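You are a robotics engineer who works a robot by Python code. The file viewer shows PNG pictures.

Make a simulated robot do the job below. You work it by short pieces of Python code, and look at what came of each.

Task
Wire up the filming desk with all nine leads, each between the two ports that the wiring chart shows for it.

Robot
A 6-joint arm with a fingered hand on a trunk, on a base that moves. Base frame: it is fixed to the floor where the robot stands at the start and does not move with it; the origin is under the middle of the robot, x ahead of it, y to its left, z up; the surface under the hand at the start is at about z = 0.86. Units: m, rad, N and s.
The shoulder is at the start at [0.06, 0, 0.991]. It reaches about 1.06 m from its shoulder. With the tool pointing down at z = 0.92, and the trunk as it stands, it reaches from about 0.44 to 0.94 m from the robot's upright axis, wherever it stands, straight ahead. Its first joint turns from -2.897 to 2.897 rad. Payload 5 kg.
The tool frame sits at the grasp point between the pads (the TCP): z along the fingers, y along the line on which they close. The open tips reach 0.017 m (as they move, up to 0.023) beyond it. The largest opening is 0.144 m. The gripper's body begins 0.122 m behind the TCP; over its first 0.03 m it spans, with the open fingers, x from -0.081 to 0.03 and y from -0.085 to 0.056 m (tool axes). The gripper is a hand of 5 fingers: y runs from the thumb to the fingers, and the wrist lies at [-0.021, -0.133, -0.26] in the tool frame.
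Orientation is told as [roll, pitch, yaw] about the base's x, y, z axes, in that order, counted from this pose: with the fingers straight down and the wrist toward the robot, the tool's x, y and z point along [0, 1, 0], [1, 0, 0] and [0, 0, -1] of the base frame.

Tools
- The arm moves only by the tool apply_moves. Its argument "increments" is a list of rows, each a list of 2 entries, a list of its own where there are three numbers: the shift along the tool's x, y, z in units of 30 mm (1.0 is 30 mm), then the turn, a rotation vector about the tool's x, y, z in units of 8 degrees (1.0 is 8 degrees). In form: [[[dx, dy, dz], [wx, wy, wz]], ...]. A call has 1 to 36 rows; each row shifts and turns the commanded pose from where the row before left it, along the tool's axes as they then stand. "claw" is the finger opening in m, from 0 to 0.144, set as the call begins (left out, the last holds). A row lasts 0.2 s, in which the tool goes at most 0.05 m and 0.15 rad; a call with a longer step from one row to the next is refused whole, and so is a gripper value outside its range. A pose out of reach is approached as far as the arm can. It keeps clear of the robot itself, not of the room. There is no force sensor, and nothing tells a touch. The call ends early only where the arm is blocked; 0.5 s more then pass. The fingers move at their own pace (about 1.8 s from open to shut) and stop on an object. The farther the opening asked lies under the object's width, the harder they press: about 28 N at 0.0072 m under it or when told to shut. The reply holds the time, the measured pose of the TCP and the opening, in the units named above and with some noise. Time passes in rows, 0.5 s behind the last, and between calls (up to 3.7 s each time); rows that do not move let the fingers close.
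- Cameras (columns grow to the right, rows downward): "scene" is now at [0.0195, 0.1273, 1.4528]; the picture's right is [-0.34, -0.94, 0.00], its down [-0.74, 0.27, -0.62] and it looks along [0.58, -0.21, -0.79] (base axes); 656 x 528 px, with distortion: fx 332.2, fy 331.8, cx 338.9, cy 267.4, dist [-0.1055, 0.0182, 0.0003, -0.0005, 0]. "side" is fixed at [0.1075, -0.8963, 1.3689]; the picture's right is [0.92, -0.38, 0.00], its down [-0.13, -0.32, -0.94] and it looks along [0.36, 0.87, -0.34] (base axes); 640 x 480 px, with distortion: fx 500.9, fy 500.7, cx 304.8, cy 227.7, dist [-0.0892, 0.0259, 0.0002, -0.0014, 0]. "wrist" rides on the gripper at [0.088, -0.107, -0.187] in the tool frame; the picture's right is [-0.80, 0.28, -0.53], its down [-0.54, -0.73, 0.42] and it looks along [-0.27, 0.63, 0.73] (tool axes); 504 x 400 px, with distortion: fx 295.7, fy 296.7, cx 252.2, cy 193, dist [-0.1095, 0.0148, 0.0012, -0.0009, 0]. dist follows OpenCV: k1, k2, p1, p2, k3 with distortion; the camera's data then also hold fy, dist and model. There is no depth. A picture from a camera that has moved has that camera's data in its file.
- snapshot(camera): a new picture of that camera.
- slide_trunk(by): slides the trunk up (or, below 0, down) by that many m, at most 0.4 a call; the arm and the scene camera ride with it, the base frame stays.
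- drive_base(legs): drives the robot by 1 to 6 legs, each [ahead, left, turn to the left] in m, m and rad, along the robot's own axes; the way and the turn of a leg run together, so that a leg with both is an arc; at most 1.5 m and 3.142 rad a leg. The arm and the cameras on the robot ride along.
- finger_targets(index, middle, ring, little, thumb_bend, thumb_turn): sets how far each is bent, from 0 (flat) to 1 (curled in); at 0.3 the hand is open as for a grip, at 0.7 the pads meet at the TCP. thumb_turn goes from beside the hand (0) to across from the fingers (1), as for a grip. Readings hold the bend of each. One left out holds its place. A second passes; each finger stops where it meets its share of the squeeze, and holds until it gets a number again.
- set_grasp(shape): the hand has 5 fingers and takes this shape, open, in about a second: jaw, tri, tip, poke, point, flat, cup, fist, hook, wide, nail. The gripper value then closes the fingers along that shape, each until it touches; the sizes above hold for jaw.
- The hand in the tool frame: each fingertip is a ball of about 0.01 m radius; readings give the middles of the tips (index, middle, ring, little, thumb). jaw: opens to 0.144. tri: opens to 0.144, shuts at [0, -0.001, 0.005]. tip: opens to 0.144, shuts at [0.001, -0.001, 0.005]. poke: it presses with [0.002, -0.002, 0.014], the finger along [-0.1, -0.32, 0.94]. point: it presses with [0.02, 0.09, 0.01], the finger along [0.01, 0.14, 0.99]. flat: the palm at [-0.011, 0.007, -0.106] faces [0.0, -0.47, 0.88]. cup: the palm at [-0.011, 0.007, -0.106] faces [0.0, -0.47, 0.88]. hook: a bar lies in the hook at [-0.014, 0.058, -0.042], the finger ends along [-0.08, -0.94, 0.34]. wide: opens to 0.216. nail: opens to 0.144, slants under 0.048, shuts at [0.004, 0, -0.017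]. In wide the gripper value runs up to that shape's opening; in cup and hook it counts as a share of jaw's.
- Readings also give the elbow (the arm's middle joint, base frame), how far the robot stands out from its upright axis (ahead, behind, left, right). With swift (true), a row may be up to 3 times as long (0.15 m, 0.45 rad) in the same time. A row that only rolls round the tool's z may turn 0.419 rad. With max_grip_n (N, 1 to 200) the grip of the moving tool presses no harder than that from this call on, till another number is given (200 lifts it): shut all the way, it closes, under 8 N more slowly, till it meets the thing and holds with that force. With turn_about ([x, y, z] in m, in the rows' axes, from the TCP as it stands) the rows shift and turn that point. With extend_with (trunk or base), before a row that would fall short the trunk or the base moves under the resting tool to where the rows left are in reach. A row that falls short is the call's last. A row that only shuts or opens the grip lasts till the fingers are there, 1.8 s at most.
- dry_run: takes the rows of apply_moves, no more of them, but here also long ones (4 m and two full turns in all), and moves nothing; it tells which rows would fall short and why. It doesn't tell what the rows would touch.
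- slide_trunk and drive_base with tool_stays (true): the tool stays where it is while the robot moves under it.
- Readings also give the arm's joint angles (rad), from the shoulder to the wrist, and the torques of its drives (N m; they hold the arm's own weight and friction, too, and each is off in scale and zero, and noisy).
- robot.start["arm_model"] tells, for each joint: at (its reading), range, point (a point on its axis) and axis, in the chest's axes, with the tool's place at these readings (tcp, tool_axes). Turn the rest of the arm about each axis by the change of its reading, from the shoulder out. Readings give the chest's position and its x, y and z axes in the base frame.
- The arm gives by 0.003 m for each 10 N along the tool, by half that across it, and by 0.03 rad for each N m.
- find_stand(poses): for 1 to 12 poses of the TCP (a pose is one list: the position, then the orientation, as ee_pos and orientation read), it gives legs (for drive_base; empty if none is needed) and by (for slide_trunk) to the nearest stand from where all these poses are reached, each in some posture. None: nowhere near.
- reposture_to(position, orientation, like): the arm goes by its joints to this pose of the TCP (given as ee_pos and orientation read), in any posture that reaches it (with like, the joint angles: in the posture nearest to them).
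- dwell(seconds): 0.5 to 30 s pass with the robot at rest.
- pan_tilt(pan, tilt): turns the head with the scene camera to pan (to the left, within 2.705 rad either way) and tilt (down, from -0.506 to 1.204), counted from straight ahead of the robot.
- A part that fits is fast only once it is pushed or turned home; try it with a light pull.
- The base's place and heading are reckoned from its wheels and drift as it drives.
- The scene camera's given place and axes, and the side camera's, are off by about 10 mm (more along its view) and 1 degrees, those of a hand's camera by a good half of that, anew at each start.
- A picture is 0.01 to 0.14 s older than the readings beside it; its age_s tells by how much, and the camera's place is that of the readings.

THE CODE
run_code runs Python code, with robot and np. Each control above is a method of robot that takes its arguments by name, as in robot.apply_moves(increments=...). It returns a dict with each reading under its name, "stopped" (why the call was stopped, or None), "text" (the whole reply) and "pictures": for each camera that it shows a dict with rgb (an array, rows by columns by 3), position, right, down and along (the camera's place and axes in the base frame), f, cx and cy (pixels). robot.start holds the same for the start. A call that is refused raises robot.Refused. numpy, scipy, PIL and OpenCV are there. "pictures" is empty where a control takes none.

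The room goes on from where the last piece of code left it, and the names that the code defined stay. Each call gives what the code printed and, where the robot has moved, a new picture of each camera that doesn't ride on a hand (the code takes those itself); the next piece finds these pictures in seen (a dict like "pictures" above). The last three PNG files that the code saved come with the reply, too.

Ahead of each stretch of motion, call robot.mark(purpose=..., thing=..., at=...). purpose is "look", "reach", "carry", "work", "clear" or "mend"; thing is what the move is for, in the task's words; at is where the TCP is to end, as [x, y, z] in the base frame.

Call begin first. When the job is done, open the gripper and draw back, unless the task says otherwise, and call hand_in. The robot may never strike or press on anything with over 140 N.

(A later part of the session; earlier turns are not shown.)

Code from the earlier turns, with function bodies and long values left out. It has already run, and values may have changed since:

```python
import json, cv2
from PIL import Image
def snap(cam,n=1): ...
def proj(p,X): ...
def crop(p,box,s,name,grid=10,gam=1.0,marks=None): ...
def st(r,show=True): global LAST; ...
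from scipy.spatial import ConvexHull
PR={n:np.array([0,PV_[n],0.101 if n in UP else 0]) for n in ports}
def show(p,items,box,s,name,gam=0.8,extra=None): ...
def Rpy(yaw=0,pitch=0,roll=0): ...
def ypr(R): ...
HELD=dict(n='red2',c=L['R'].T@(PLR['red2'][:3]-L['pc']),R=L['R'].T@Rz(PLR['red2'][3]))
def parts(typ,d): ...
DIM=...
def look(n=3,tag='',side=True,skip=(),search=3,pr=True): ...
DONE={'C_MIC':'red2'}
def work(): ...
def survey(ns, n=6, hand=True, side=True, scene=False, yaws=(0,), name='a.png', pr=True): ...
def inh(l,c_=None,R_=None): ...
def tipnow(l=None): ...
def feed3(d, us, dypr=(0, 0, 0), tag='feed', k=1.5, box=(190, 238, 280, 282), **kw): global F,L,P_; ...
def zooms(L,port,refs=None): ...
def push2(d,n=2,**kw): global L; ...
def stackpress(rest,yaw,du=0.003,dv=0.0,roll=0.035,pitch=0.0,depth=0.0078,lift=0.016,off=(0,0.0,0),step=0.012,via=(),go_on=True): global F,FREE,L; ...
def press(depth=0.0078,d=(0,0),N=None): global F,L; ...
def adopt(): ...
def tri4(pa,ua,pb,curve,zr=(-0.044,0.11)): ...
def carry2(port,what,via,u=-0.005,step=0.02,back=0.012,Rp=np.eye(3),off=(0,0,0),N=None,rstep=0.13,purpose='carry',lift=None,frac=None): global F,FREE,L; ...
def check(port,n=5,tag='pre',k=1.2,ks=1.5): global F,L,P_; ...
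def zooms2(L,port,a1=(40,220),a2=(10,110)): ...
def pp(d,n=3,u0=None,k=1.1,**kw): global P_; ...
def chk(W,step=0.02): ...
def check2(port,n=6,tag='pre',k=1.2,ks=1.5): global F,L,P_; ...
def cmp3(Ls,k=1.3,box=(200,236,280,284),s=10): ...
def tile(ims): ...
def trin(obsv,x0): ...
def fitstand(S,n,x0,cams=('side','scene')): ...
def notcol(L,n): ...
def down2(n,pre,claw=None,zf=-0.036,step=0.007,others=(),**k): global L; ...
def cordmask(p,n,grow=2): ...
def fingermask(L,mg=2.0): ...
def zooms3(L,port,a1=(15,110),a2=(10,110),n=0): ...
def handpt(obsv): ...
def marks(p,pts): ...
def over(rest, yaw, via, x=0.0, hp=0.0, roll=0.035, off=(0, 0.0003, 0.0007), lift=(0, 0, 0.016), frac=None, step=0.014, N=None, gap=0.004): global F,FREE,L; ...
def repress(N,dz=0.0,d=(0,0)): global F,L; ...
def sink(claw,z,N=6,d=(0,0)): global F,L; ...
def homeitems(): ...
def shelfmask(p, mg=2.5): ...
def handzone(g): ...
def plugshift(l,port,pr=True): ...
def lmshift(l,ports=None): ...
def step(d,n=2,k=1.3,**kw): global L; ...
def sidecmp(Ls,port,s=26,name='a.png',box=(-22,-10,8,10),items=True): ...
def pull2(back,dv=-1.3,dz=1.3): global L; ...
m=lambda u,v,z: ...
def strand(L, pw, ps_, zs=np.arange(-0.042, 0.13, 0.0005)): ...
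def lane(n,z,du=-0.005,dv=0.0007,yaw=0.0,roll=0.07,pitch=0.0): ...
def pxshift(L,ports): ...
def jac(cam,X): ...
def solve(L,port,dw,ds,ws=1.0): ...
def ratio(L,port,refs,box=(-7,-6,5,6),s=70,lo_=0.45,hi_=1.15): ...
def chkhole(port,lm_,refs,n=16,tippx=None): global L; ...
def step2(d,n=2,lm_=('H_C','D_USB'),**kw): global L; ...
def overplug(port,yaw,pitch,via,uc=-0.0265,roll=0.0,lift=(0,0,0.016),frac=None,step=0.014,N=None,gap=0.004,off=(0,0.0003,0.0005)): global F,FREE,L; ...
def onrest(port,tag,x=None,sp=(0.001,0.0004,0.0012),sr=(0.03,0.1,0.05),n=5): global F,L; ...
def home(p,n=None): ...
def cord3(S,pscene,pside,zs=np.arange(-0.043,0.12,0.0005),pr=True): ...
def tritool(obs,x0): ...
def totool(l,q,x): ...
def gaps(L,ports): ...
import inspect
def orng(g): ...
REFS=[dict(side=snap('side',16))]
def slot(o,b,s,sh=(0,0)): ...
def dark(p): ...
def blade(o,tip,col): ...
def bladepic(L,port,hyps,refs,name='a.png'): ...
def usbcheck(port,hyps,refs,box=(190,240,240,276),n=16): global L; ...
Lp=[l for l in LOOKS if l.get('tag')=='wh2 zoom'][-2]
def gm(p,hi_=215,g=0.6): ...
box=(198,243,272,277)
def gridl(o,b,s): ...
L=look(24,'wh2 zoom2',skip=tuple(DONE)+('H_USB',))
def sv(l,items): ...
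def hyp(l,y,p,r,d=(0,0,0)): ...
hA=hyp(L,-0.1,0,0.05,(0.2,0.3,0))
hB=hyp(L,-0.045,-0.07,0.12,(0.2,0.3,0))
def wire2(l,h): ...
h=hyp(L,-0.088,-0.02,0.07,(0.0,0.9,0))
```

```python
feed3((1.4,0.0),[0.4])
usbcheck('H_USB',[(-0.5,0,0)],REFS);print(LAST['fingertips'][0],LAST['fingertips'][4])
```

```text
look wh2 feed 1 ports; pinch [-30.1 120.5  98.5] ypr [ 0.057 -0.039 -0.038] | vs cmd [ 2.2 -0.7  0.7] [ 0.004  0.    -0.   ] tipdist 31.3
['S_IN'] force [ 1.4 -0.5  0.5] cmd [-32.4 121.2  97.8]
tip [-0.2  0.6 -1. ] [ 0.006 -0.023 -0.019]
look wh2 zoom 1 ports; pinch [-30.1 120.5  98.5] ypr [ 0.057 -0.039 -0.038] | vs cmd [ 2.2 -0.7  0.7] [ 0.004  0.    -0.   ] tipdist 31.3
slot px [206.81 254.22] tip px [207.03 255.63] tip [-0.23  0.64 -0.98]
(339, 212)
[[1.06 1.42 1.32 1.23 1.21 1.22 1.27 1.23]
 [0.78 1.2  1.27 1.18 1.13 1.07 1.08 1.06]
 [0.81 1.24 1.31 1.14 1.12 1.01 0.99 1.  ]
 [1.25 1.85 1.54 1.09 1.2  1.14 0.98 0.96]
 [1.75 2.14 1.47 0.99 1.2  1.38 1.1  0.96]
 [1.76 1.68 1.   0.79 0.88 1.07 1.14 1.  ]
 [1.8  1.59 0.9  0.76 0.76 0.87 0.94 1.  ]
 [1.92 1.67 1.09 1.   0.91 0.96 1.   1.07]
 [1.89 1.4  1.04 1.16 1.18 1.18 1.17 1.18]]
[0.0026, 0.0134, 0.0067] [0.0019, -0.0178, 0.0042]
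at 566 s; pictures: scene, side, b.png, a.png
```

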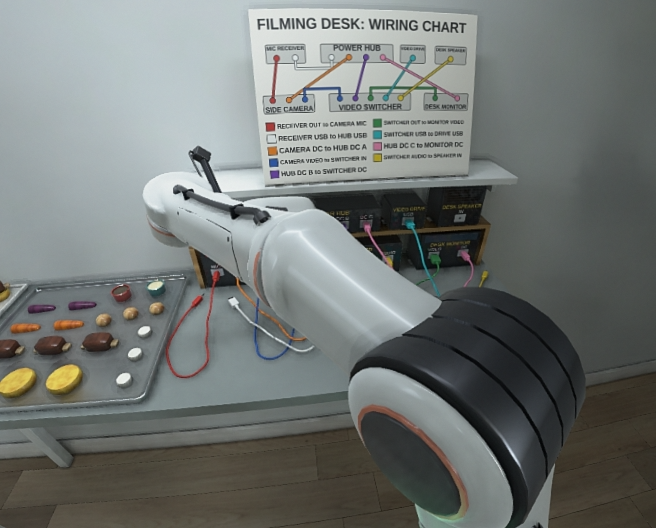

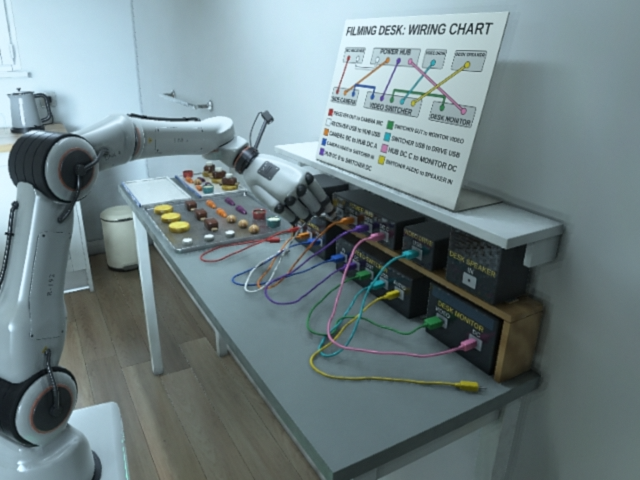

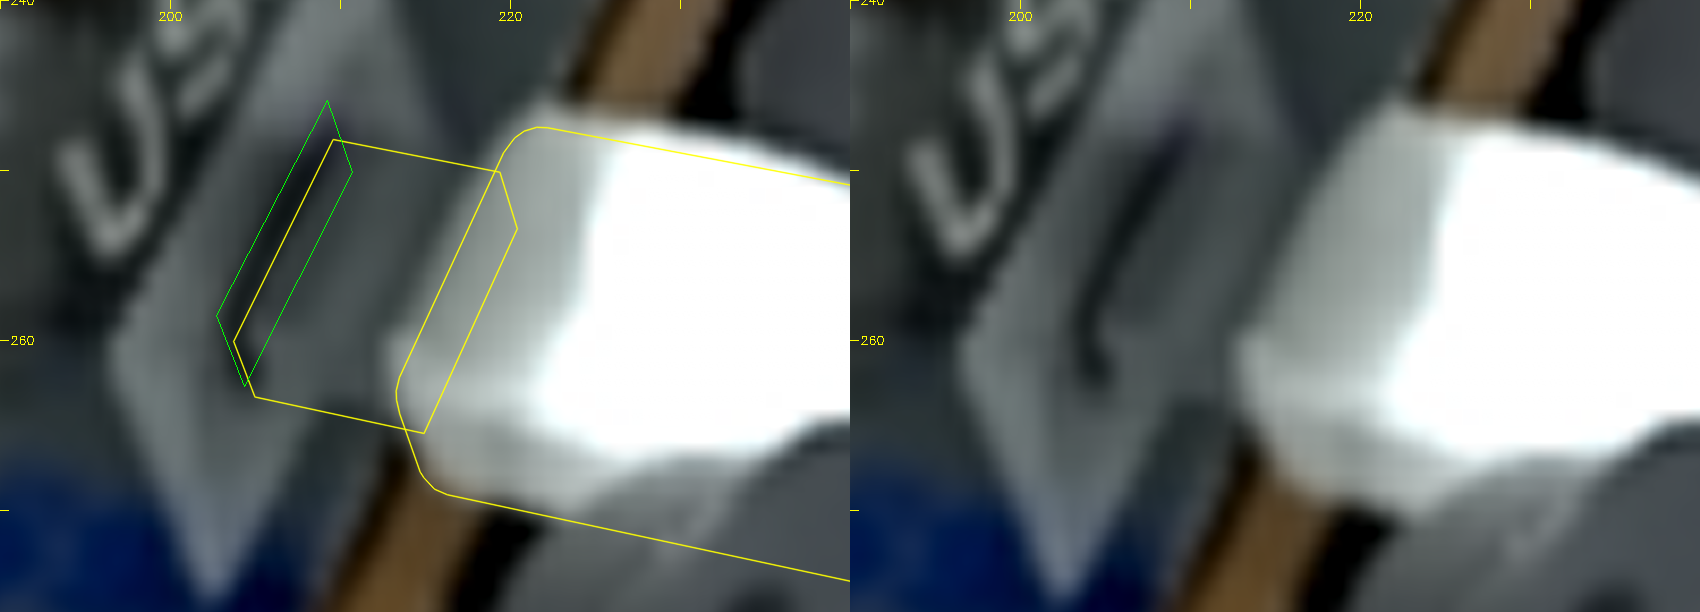

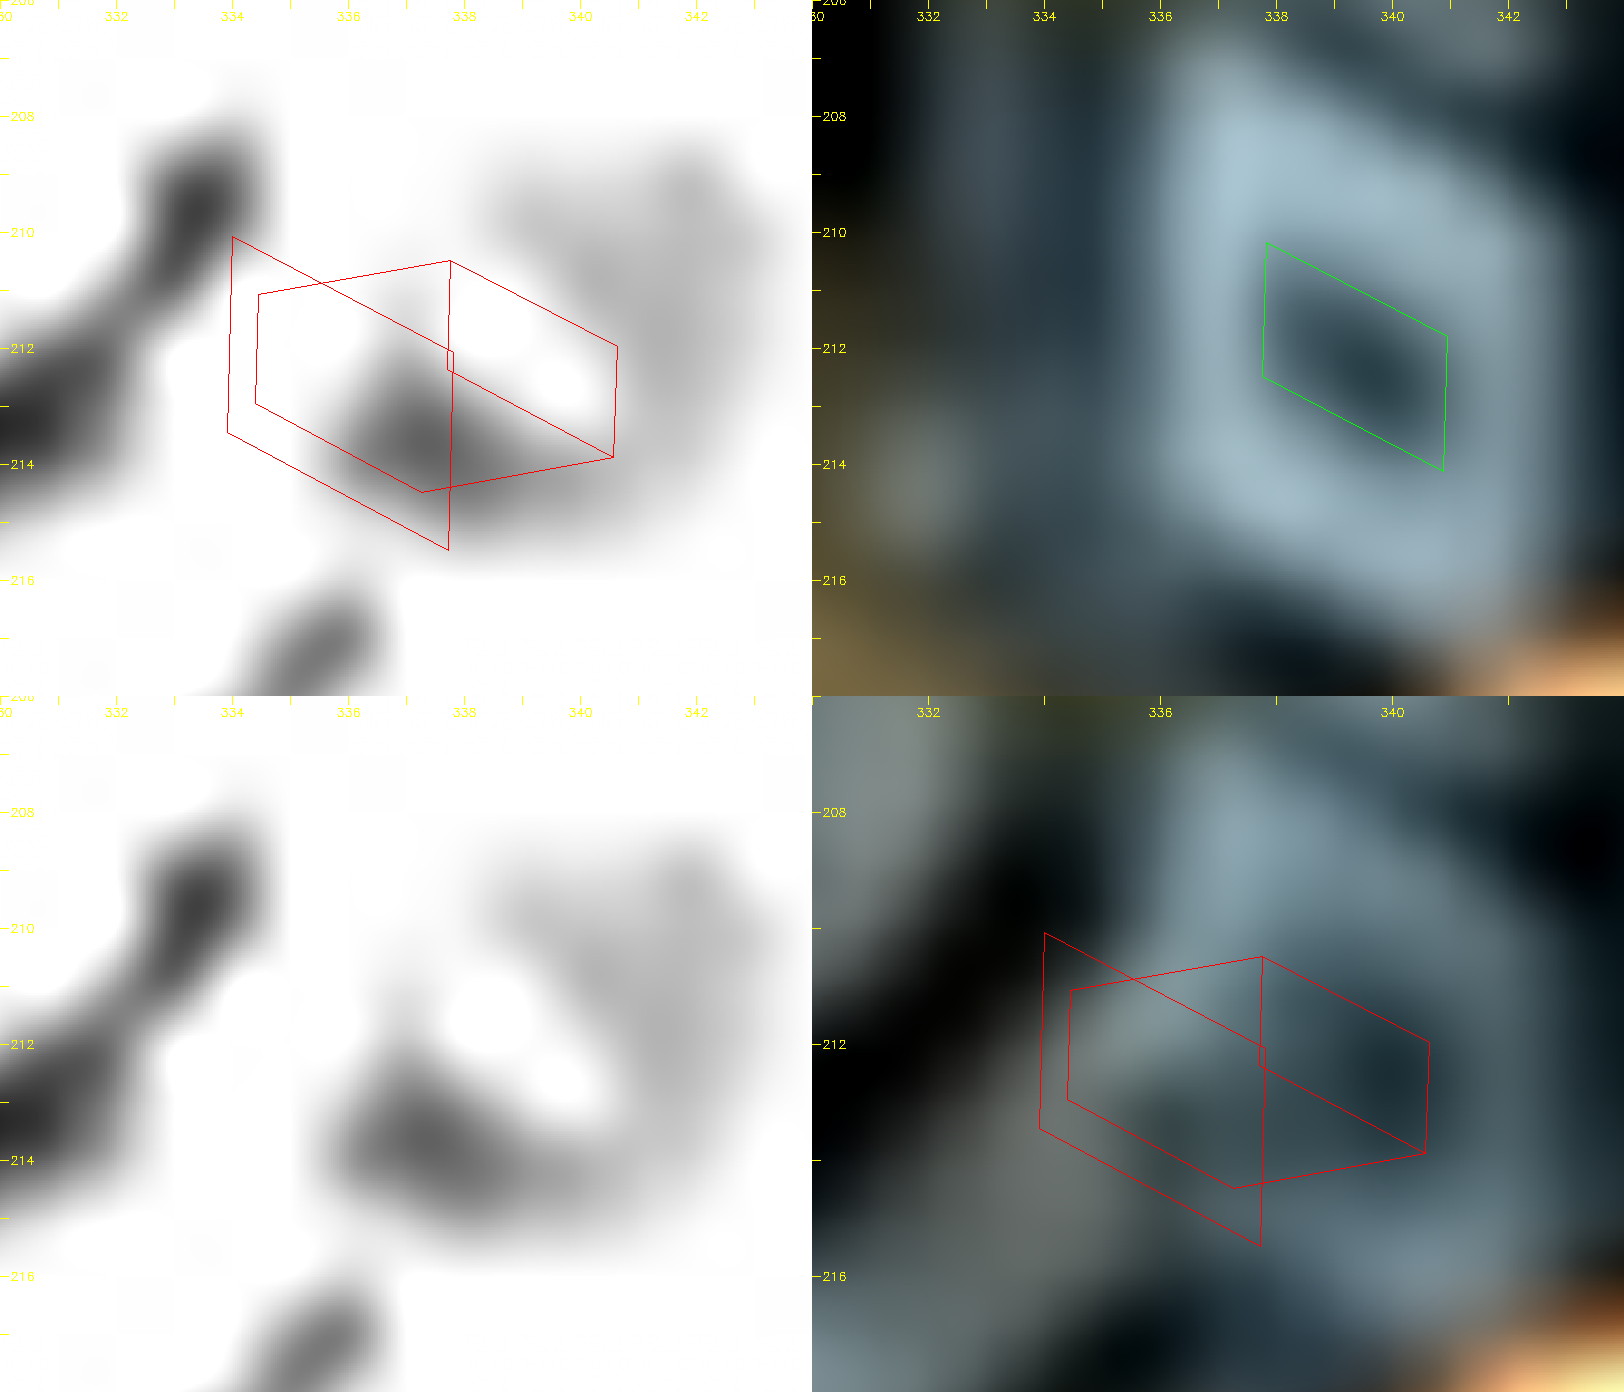

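```python
work()
step2((3.5,0.1,0.2),n=3,lm_=())
print(((tipnow()-PR['H_USB'])*1000).round(1),(L['tips']*1000).round(1).tolist())
o1=show(dark(L['cam']),[inh(L)],(190,236,240,274),17,None,0.9);o2=show(dark(L['cam']),[],(190,236,240,274),17,None,0.9);Image.fromarray(np.hstack([o1,o2])).save('a.png')
```

```text
look wh2 push 1 ports; pinch [-28.3 121.4  99.7] ypr [ 0.056 -0.041 -0.037] | vs cmd [0.6 0.1 1.7] [ 0.004 -0.002  0.001] tipdist 31.5
force [1.9 0.5 1.3] cmd [-28.9 121.3  98. ] [0.0026, 0.0134, 0.0067] [0.0008, -0.0179, 0.004]
[1.6 1.5 0.3] [[-25.2, 107.1, 101.6], [-28.4, 138.4, 99.4]]
at 568 s; pictures: scene, side, b.png, a.png
```

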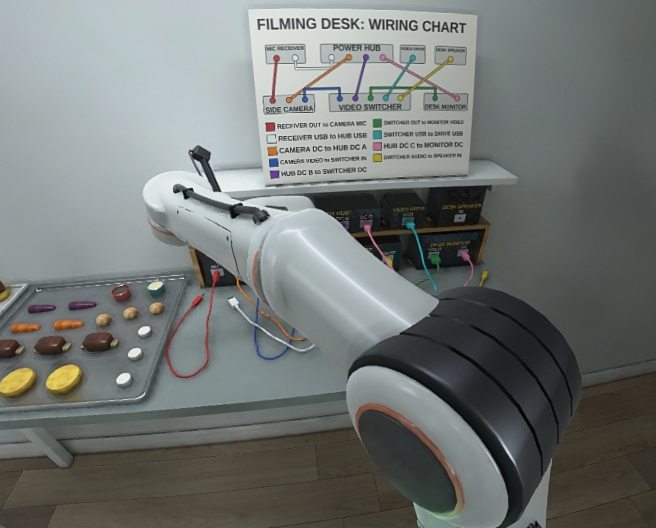

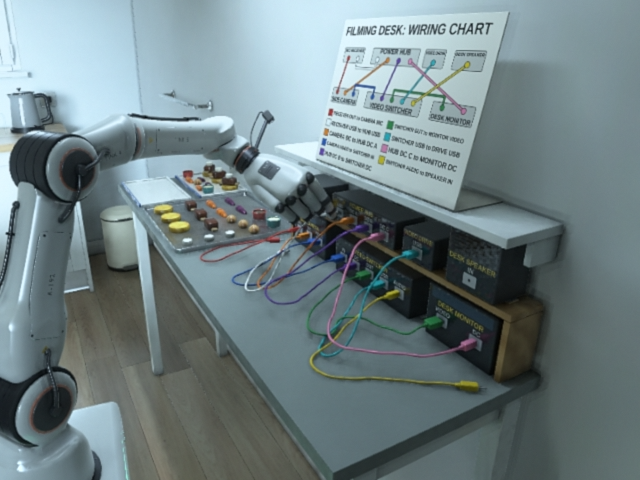

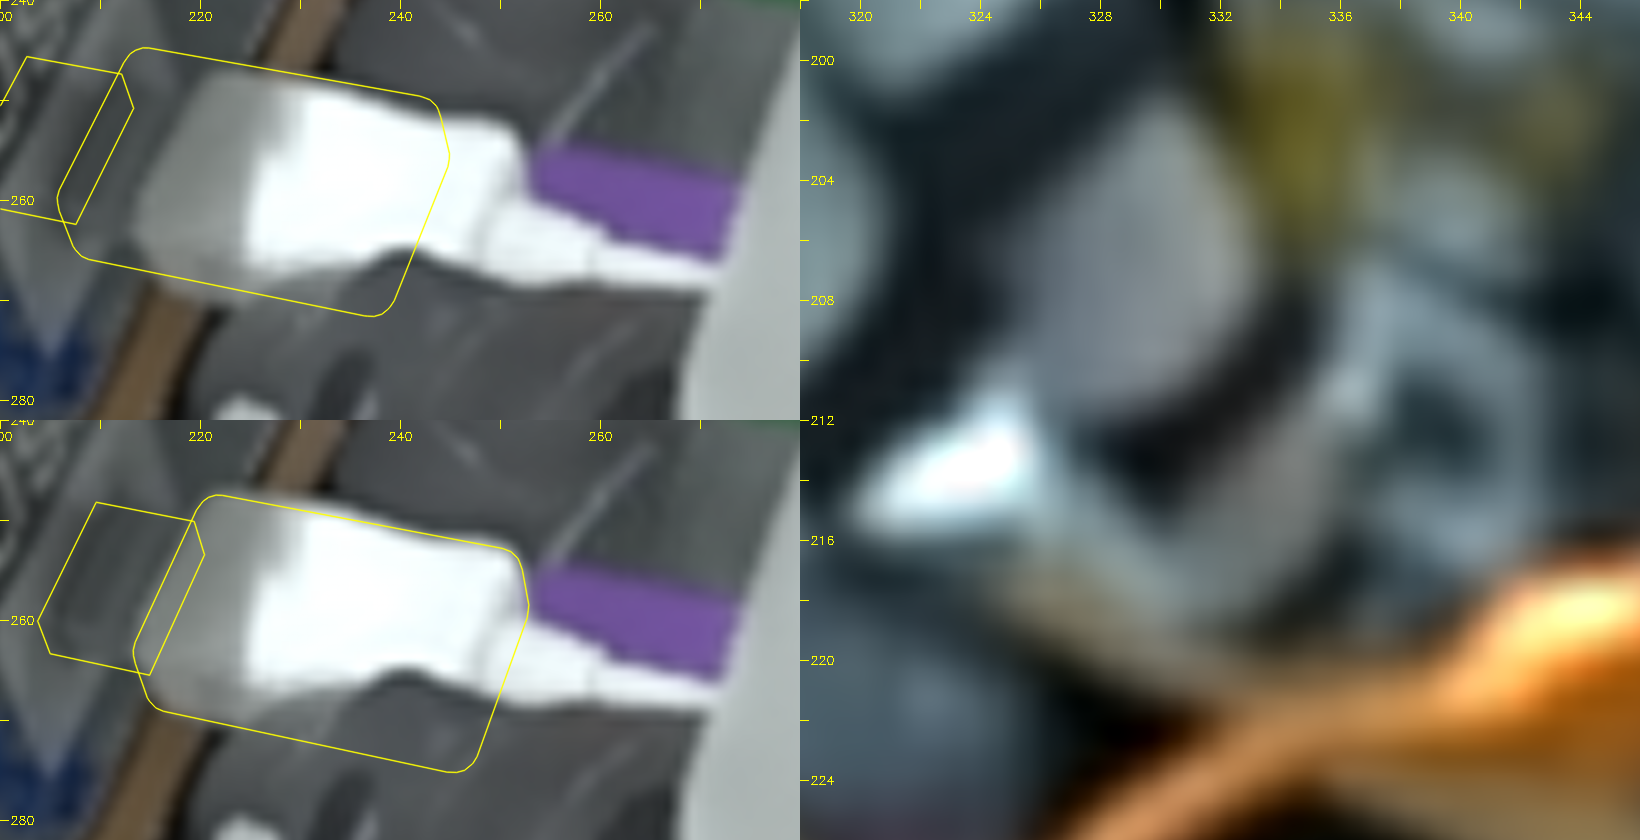

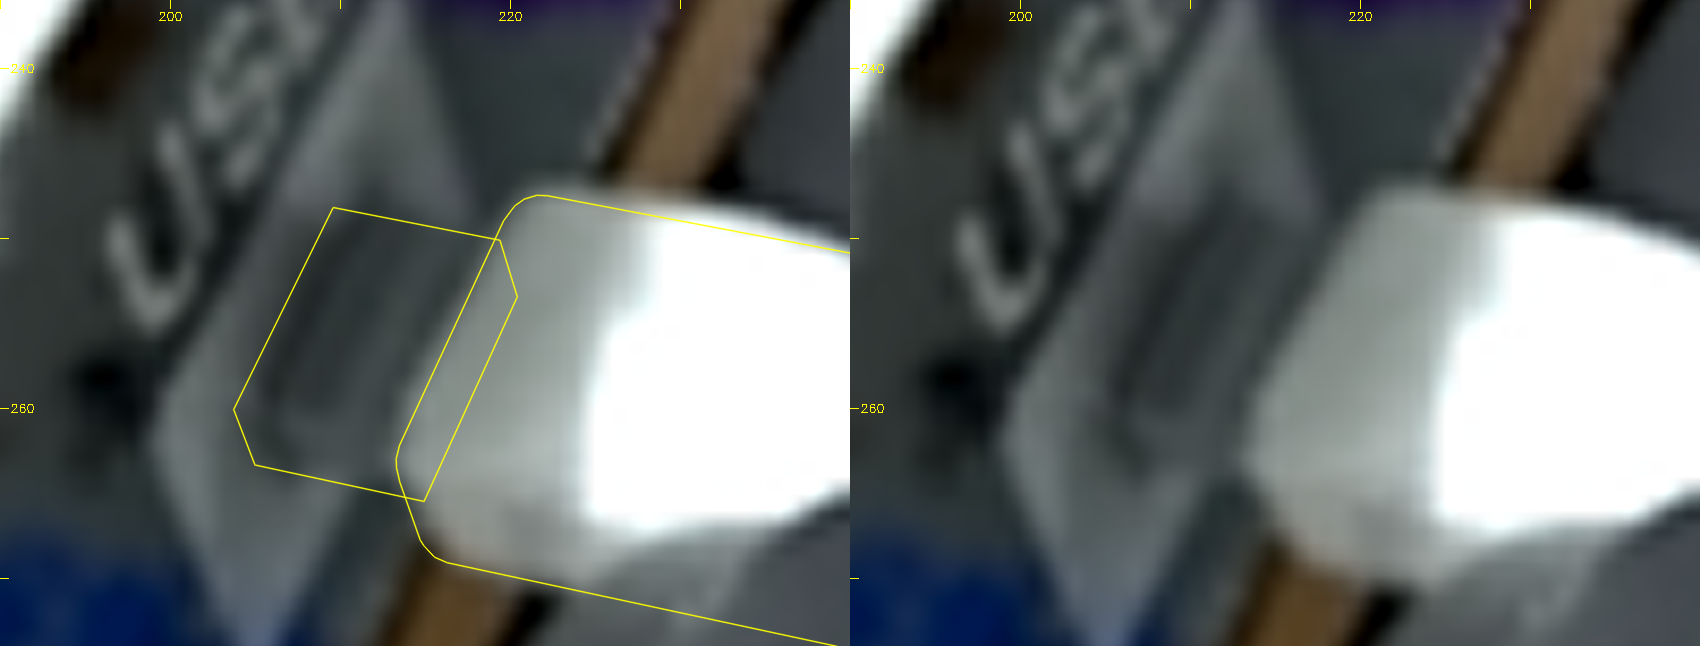

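```python
step2((6,0.0,-0.5),n=3,lm_=())
print(((tipnow()-PR['H_USB'])*1000).round(1),(L['tips']*1000).round(1).tolist())
o1=show(dark(L['cam']),[inh(L)],(190,236,240,274),17,None,0.9);o2=show(dark(L['cam']),[],(190,236,240,274),17,None,0.9);Image.fromarray(np.hstack([o1,o2])).save('a.png')
```

```text
look wh2 push 1 ports; pinch [-24.3 120.6  98.9] ypr [ 0.055 -0.038 -0.036] | vs cmd [-1.5 -0.8  1.4] [0.002 0.001 0.001] tipdist 31.5
force [9.3 1.  0.4] cmd [-22.9 121.3  97.5] [0.0016, 0.0141, 0.0063] [-0.0003, -0.0173, 0.0042]
[ 5.6  0.6 -0.6] [[-22.3, 105.5, 100.5], [-25.1, 136.8, 97.8]]
at 569 s; pictures: scene, side, b.png, a.png
```

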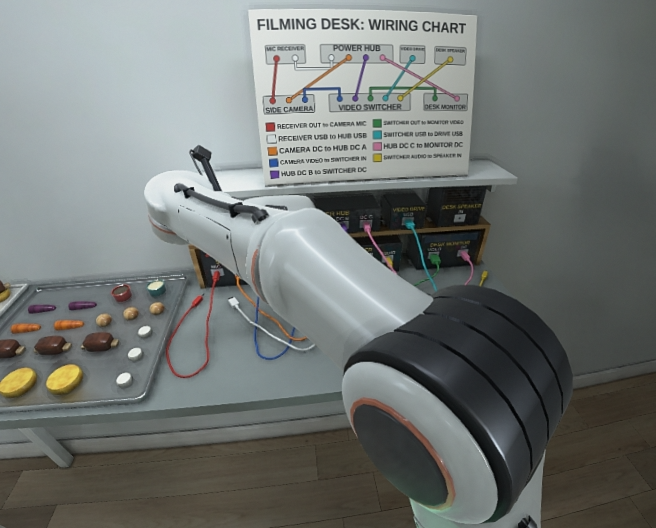

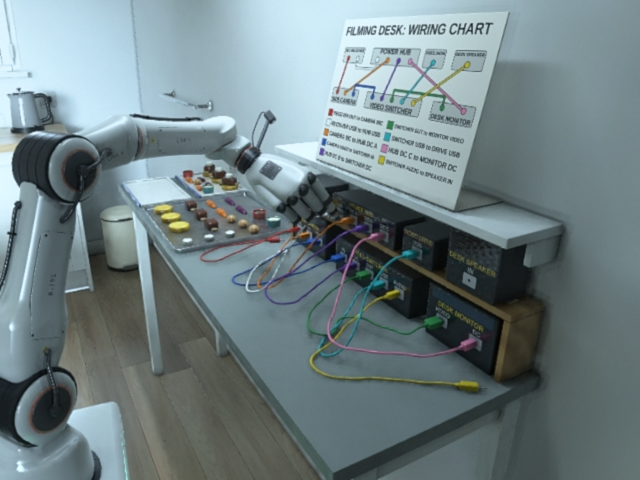

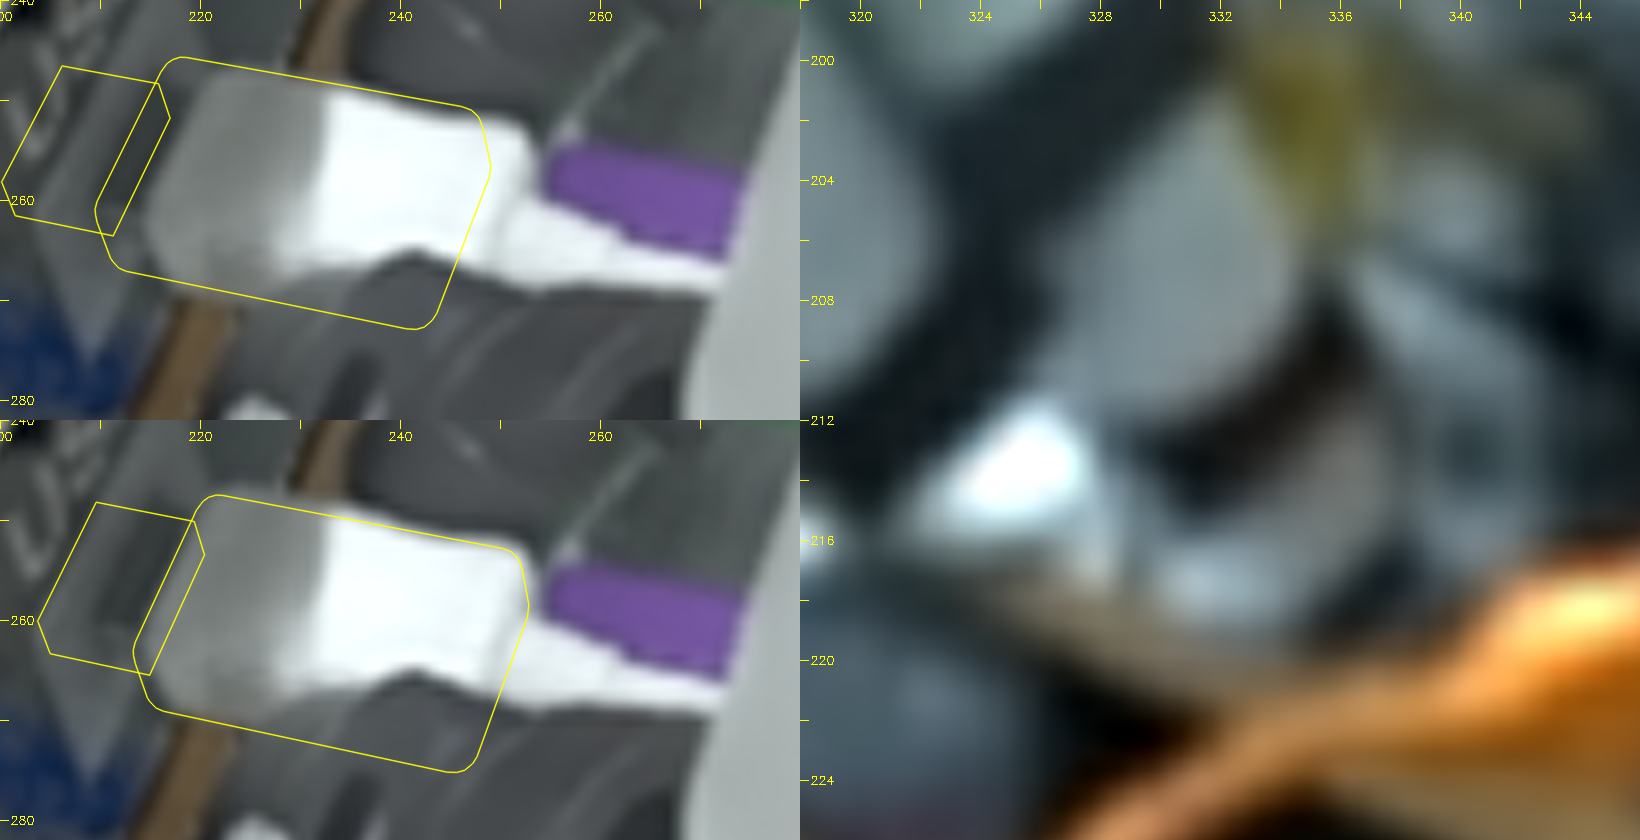

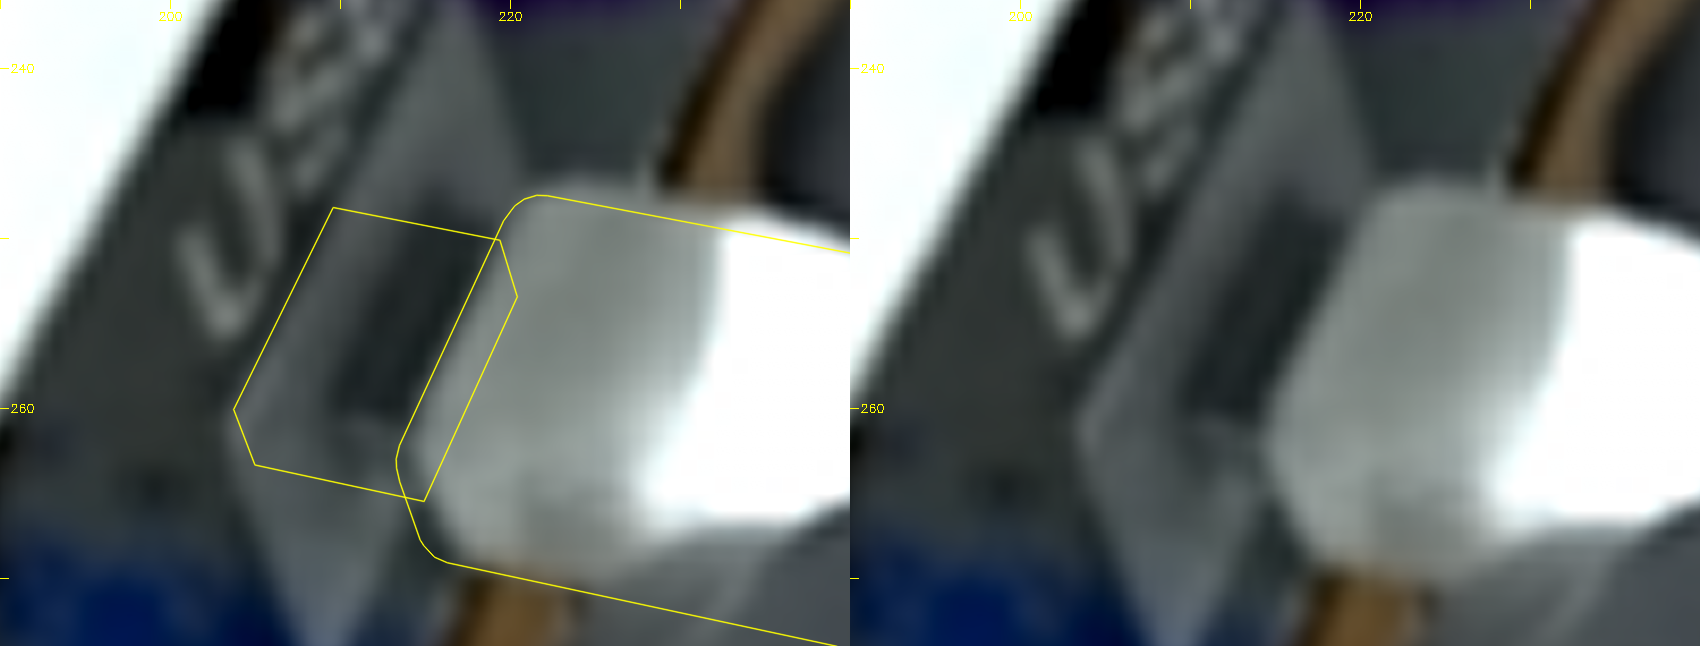

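```python
step2((7,0.3,-0.6),n=3,lm_=())
print(((tipnow()-PR['H_USB'])*1000).round(1),(L['tips']*1000).round(1).tolist())
o1=show(dark(L['cam']),[inh(L)],(190,236,240,274),17,None,0.9);o2=show(dark(L['cam']),[],(190,236,240,274),17,None,0.9);Image.fromarray(np.hstack([o1,o2])).save('a.png')
```

```text
look wh2 push 1 ports; pinch [-18.8 120.6  99. ] ypr [ 0.054 -0.038 -0.037] | vs cmd [-3.  -1.   2.1] [0.001 0.001 0.001] tipdist 31.3
force [14.5  2.8 -0.5] cmd [-15.9 121.6  96.9] [0.0016, 0.0141, 0.0067] [-0.0002, -0.017, 0.0038]
[11.1  0.6 -0.4] [[-16.5, 105.6, 100.3], [-19.8, 136.6, 98.3]]
at 569 s; pictures: scene, side, b.png, a.png
```

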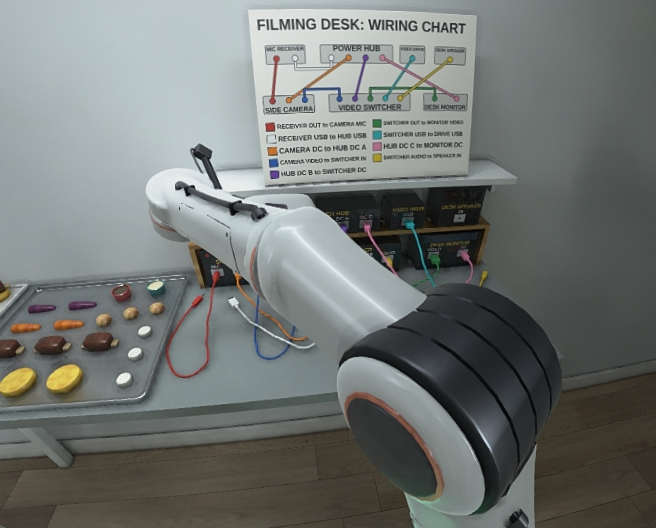

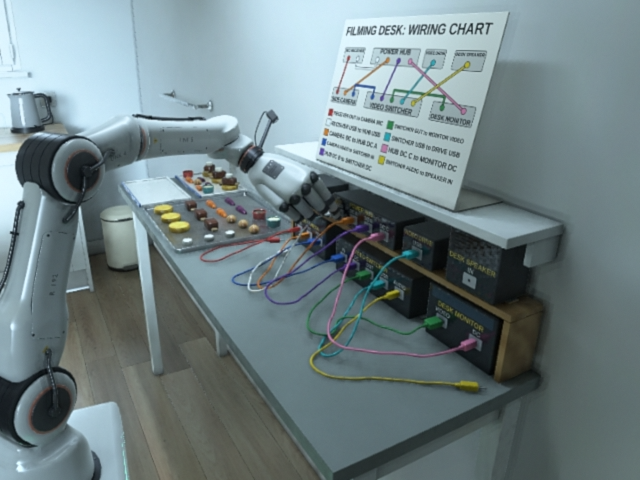

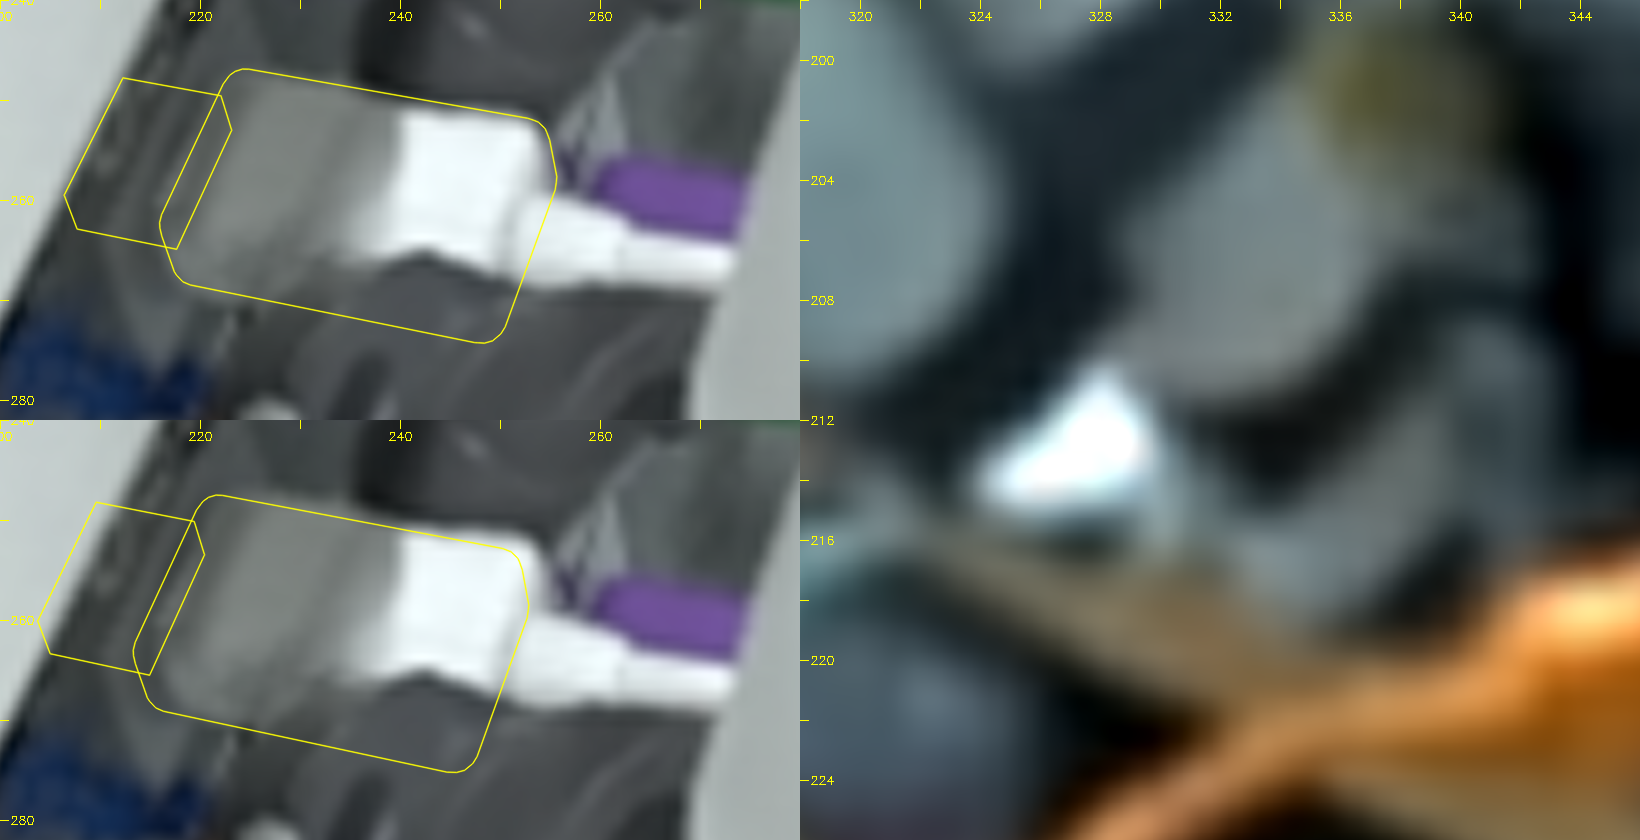

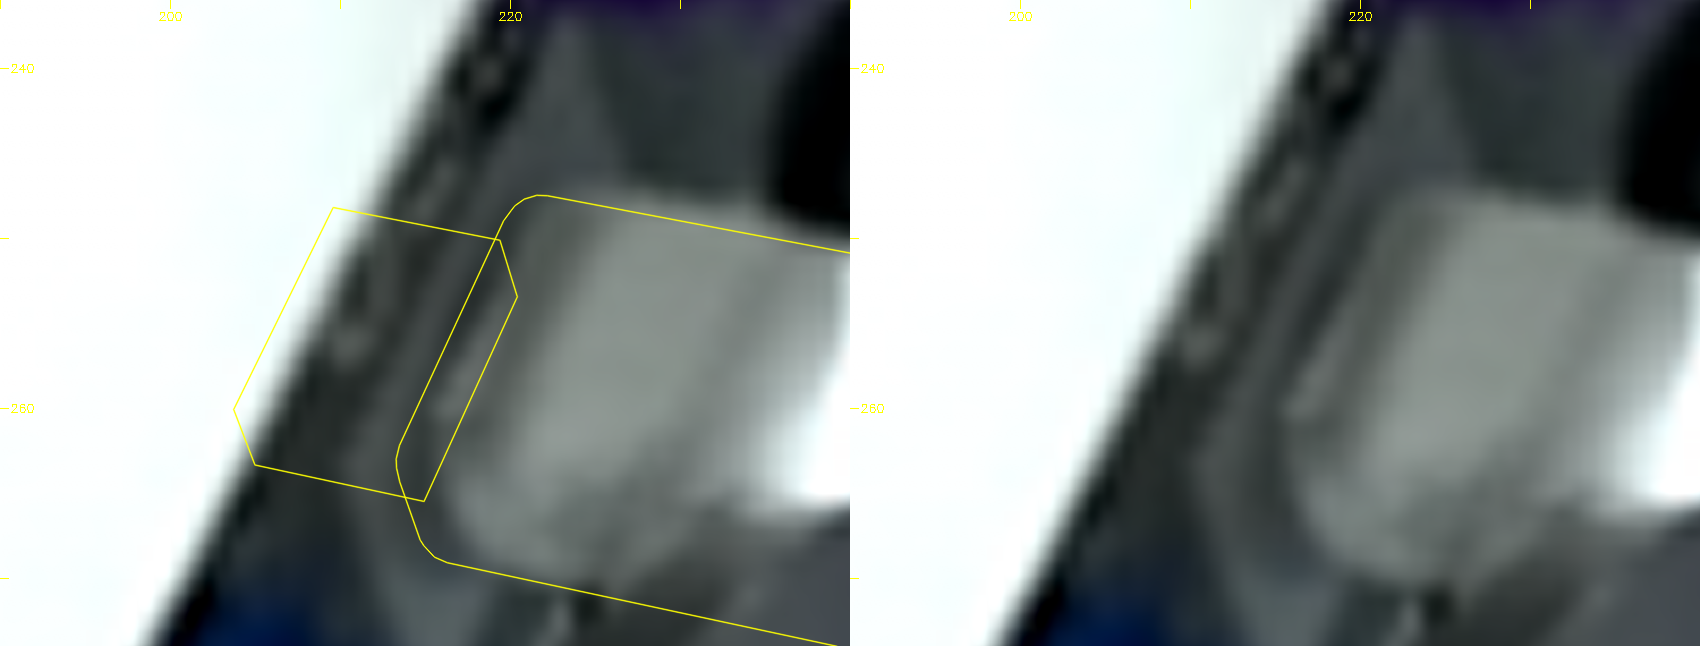

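```python
step2((2.5,0.2,-0.3),n=2,lm_=())
Lh=L
pull2(10.5,dv=-1.0,dz=1.6)
xh=(PR['H_USB']-[DIM['usb'][0]/2+0.0002,0,0],np.eye(3),'usb')
box2=(200,232,276,282)
Image.fromarray(np.vstack([np.hstack([show(gm(l['cam'],170,0.8),it,box2,11,None,1.0) for it in([xh],[])]) for l in(Lh,L)])).save('a.png')
```

```text
look wh2 push 0 ports; pinch [-19.3 120.5  98.9] ypr [ 0.05  -0.038 -0.037] | vs cmd [-5.9 -1.3  2.3] [-0.003  0.001  0.001] tipdist 32.4
force [18.6  3.1 -1.4] cmd [-13.4 121.8  96.6] [0.0003, 0.0153, 0.0058] [-0.0002, -0.017, 0.0038]
look wh2 pull 0 ports; pinch [-21.  119.7  98.9] ypr [ 0.057 -0.042 -0.038] | vs cmd [ 2.9 -1.1  0.7] [ 0.004 -0.003  0.   ] tipdist 32.0
force [-3.7  0.1  0.3] cmd [-23.9 120.8  98.2] [0.0008, 0.0144, 0.0053] [-0.0004, -0.0176, 0.0049]
at 571 s; pictures: scene, side, b.png, a.png
```

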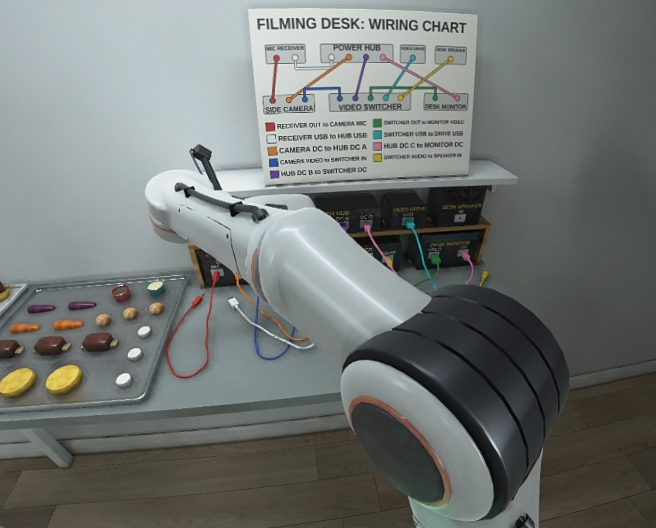

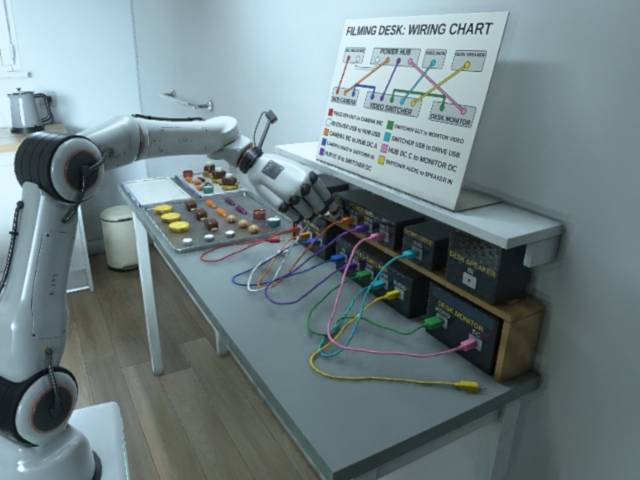

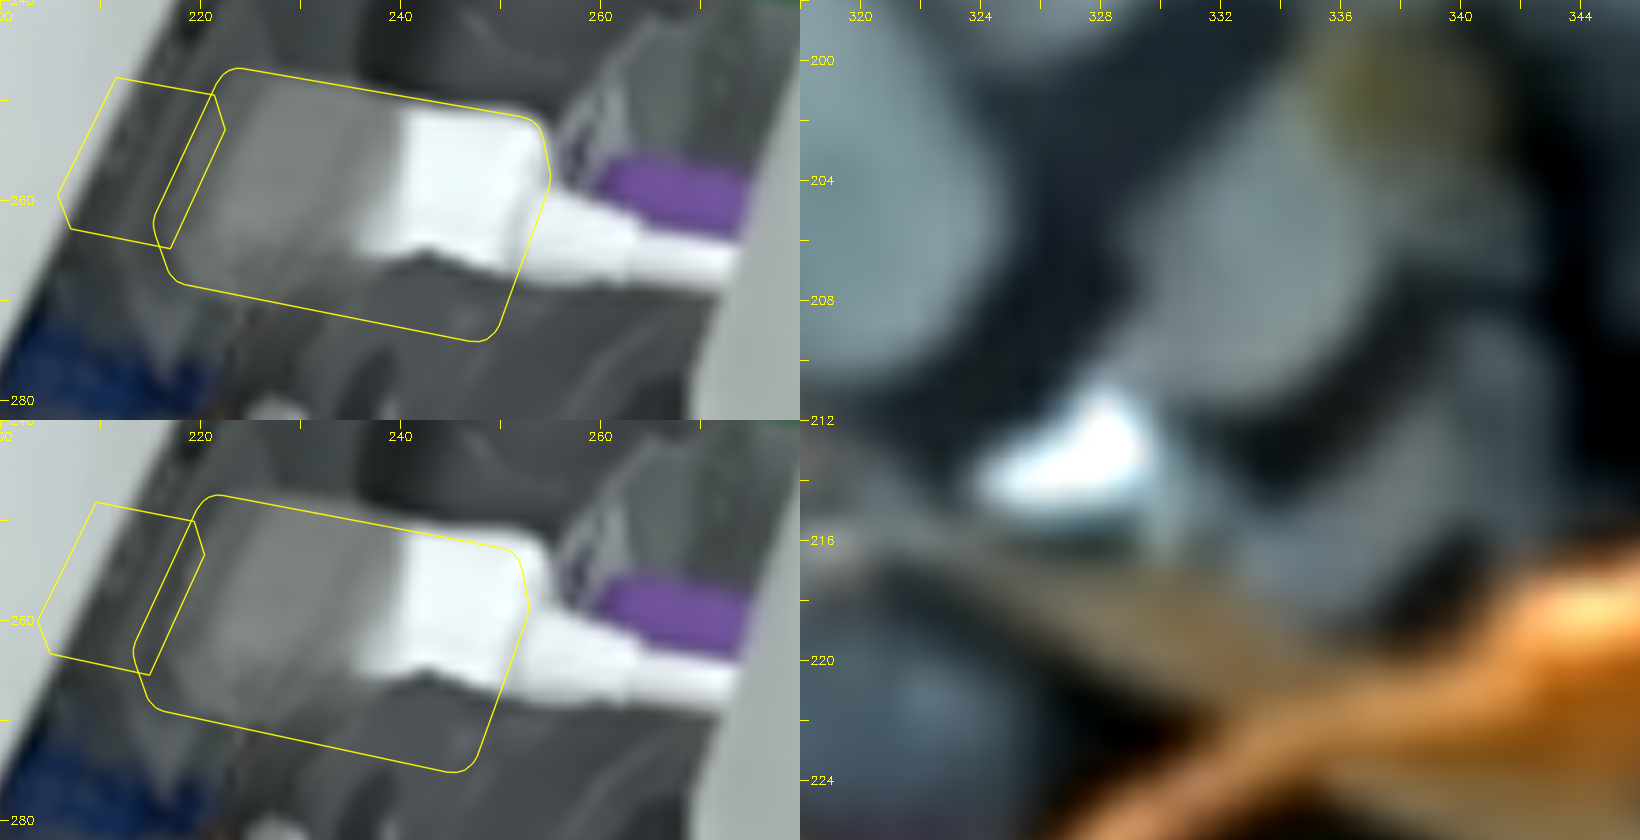

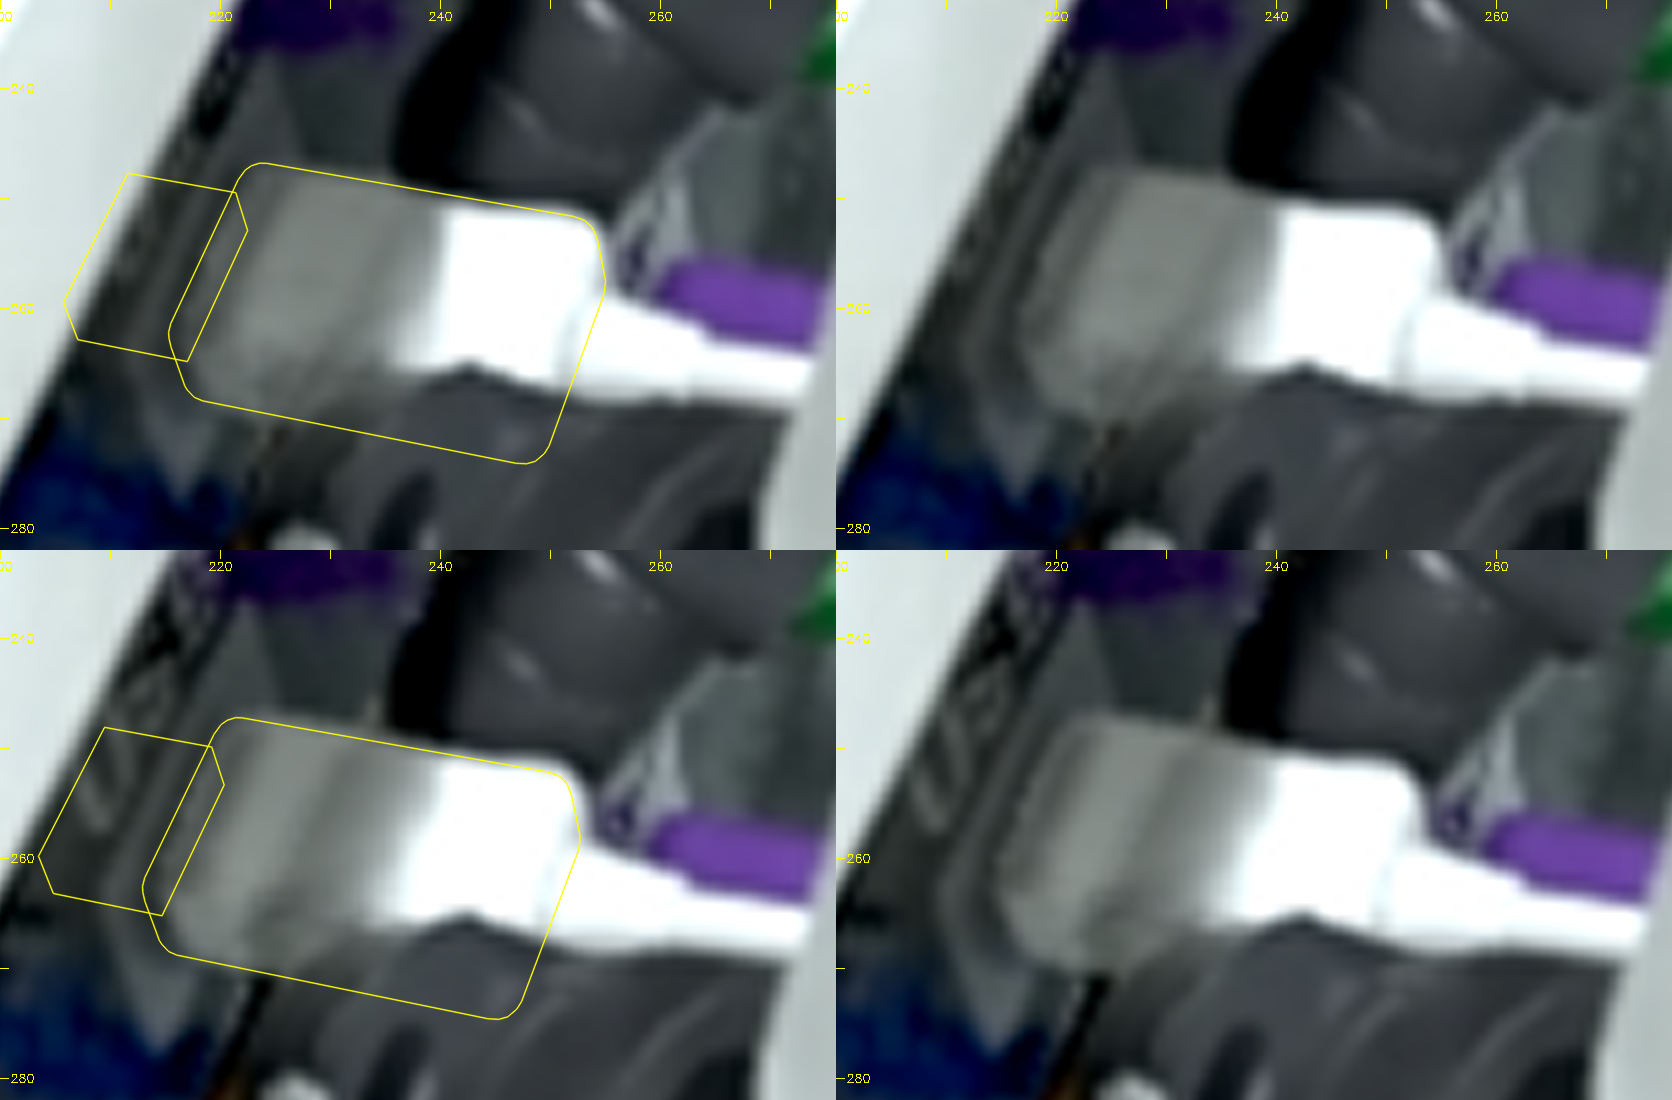

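```python
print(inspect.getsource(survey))
S=survey((),scene=True)
print(type(S),S.keys() if hasattr(S,'keys') else None)
crop(S['scene'],(160,250,340,390),9,'a.png',grid=10,gam=0.8)
crop(S['side'],(190,205,350,310),10,'b.png',grid=10,gam=0.8)
```

```text
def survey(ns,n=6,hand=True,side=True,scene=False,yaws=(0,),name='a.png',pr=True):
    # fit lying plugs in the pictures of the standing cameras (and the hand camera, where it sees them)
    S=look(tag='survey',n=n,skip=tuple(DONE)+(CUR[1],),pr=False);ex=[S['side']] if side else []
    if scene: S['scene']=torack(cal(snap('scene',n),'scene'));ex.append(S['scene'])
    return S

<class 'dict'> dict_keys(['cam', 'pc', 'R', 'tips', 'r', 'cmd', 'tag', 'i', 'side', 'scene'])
at 571 s; pictures: a.png, b.png
```

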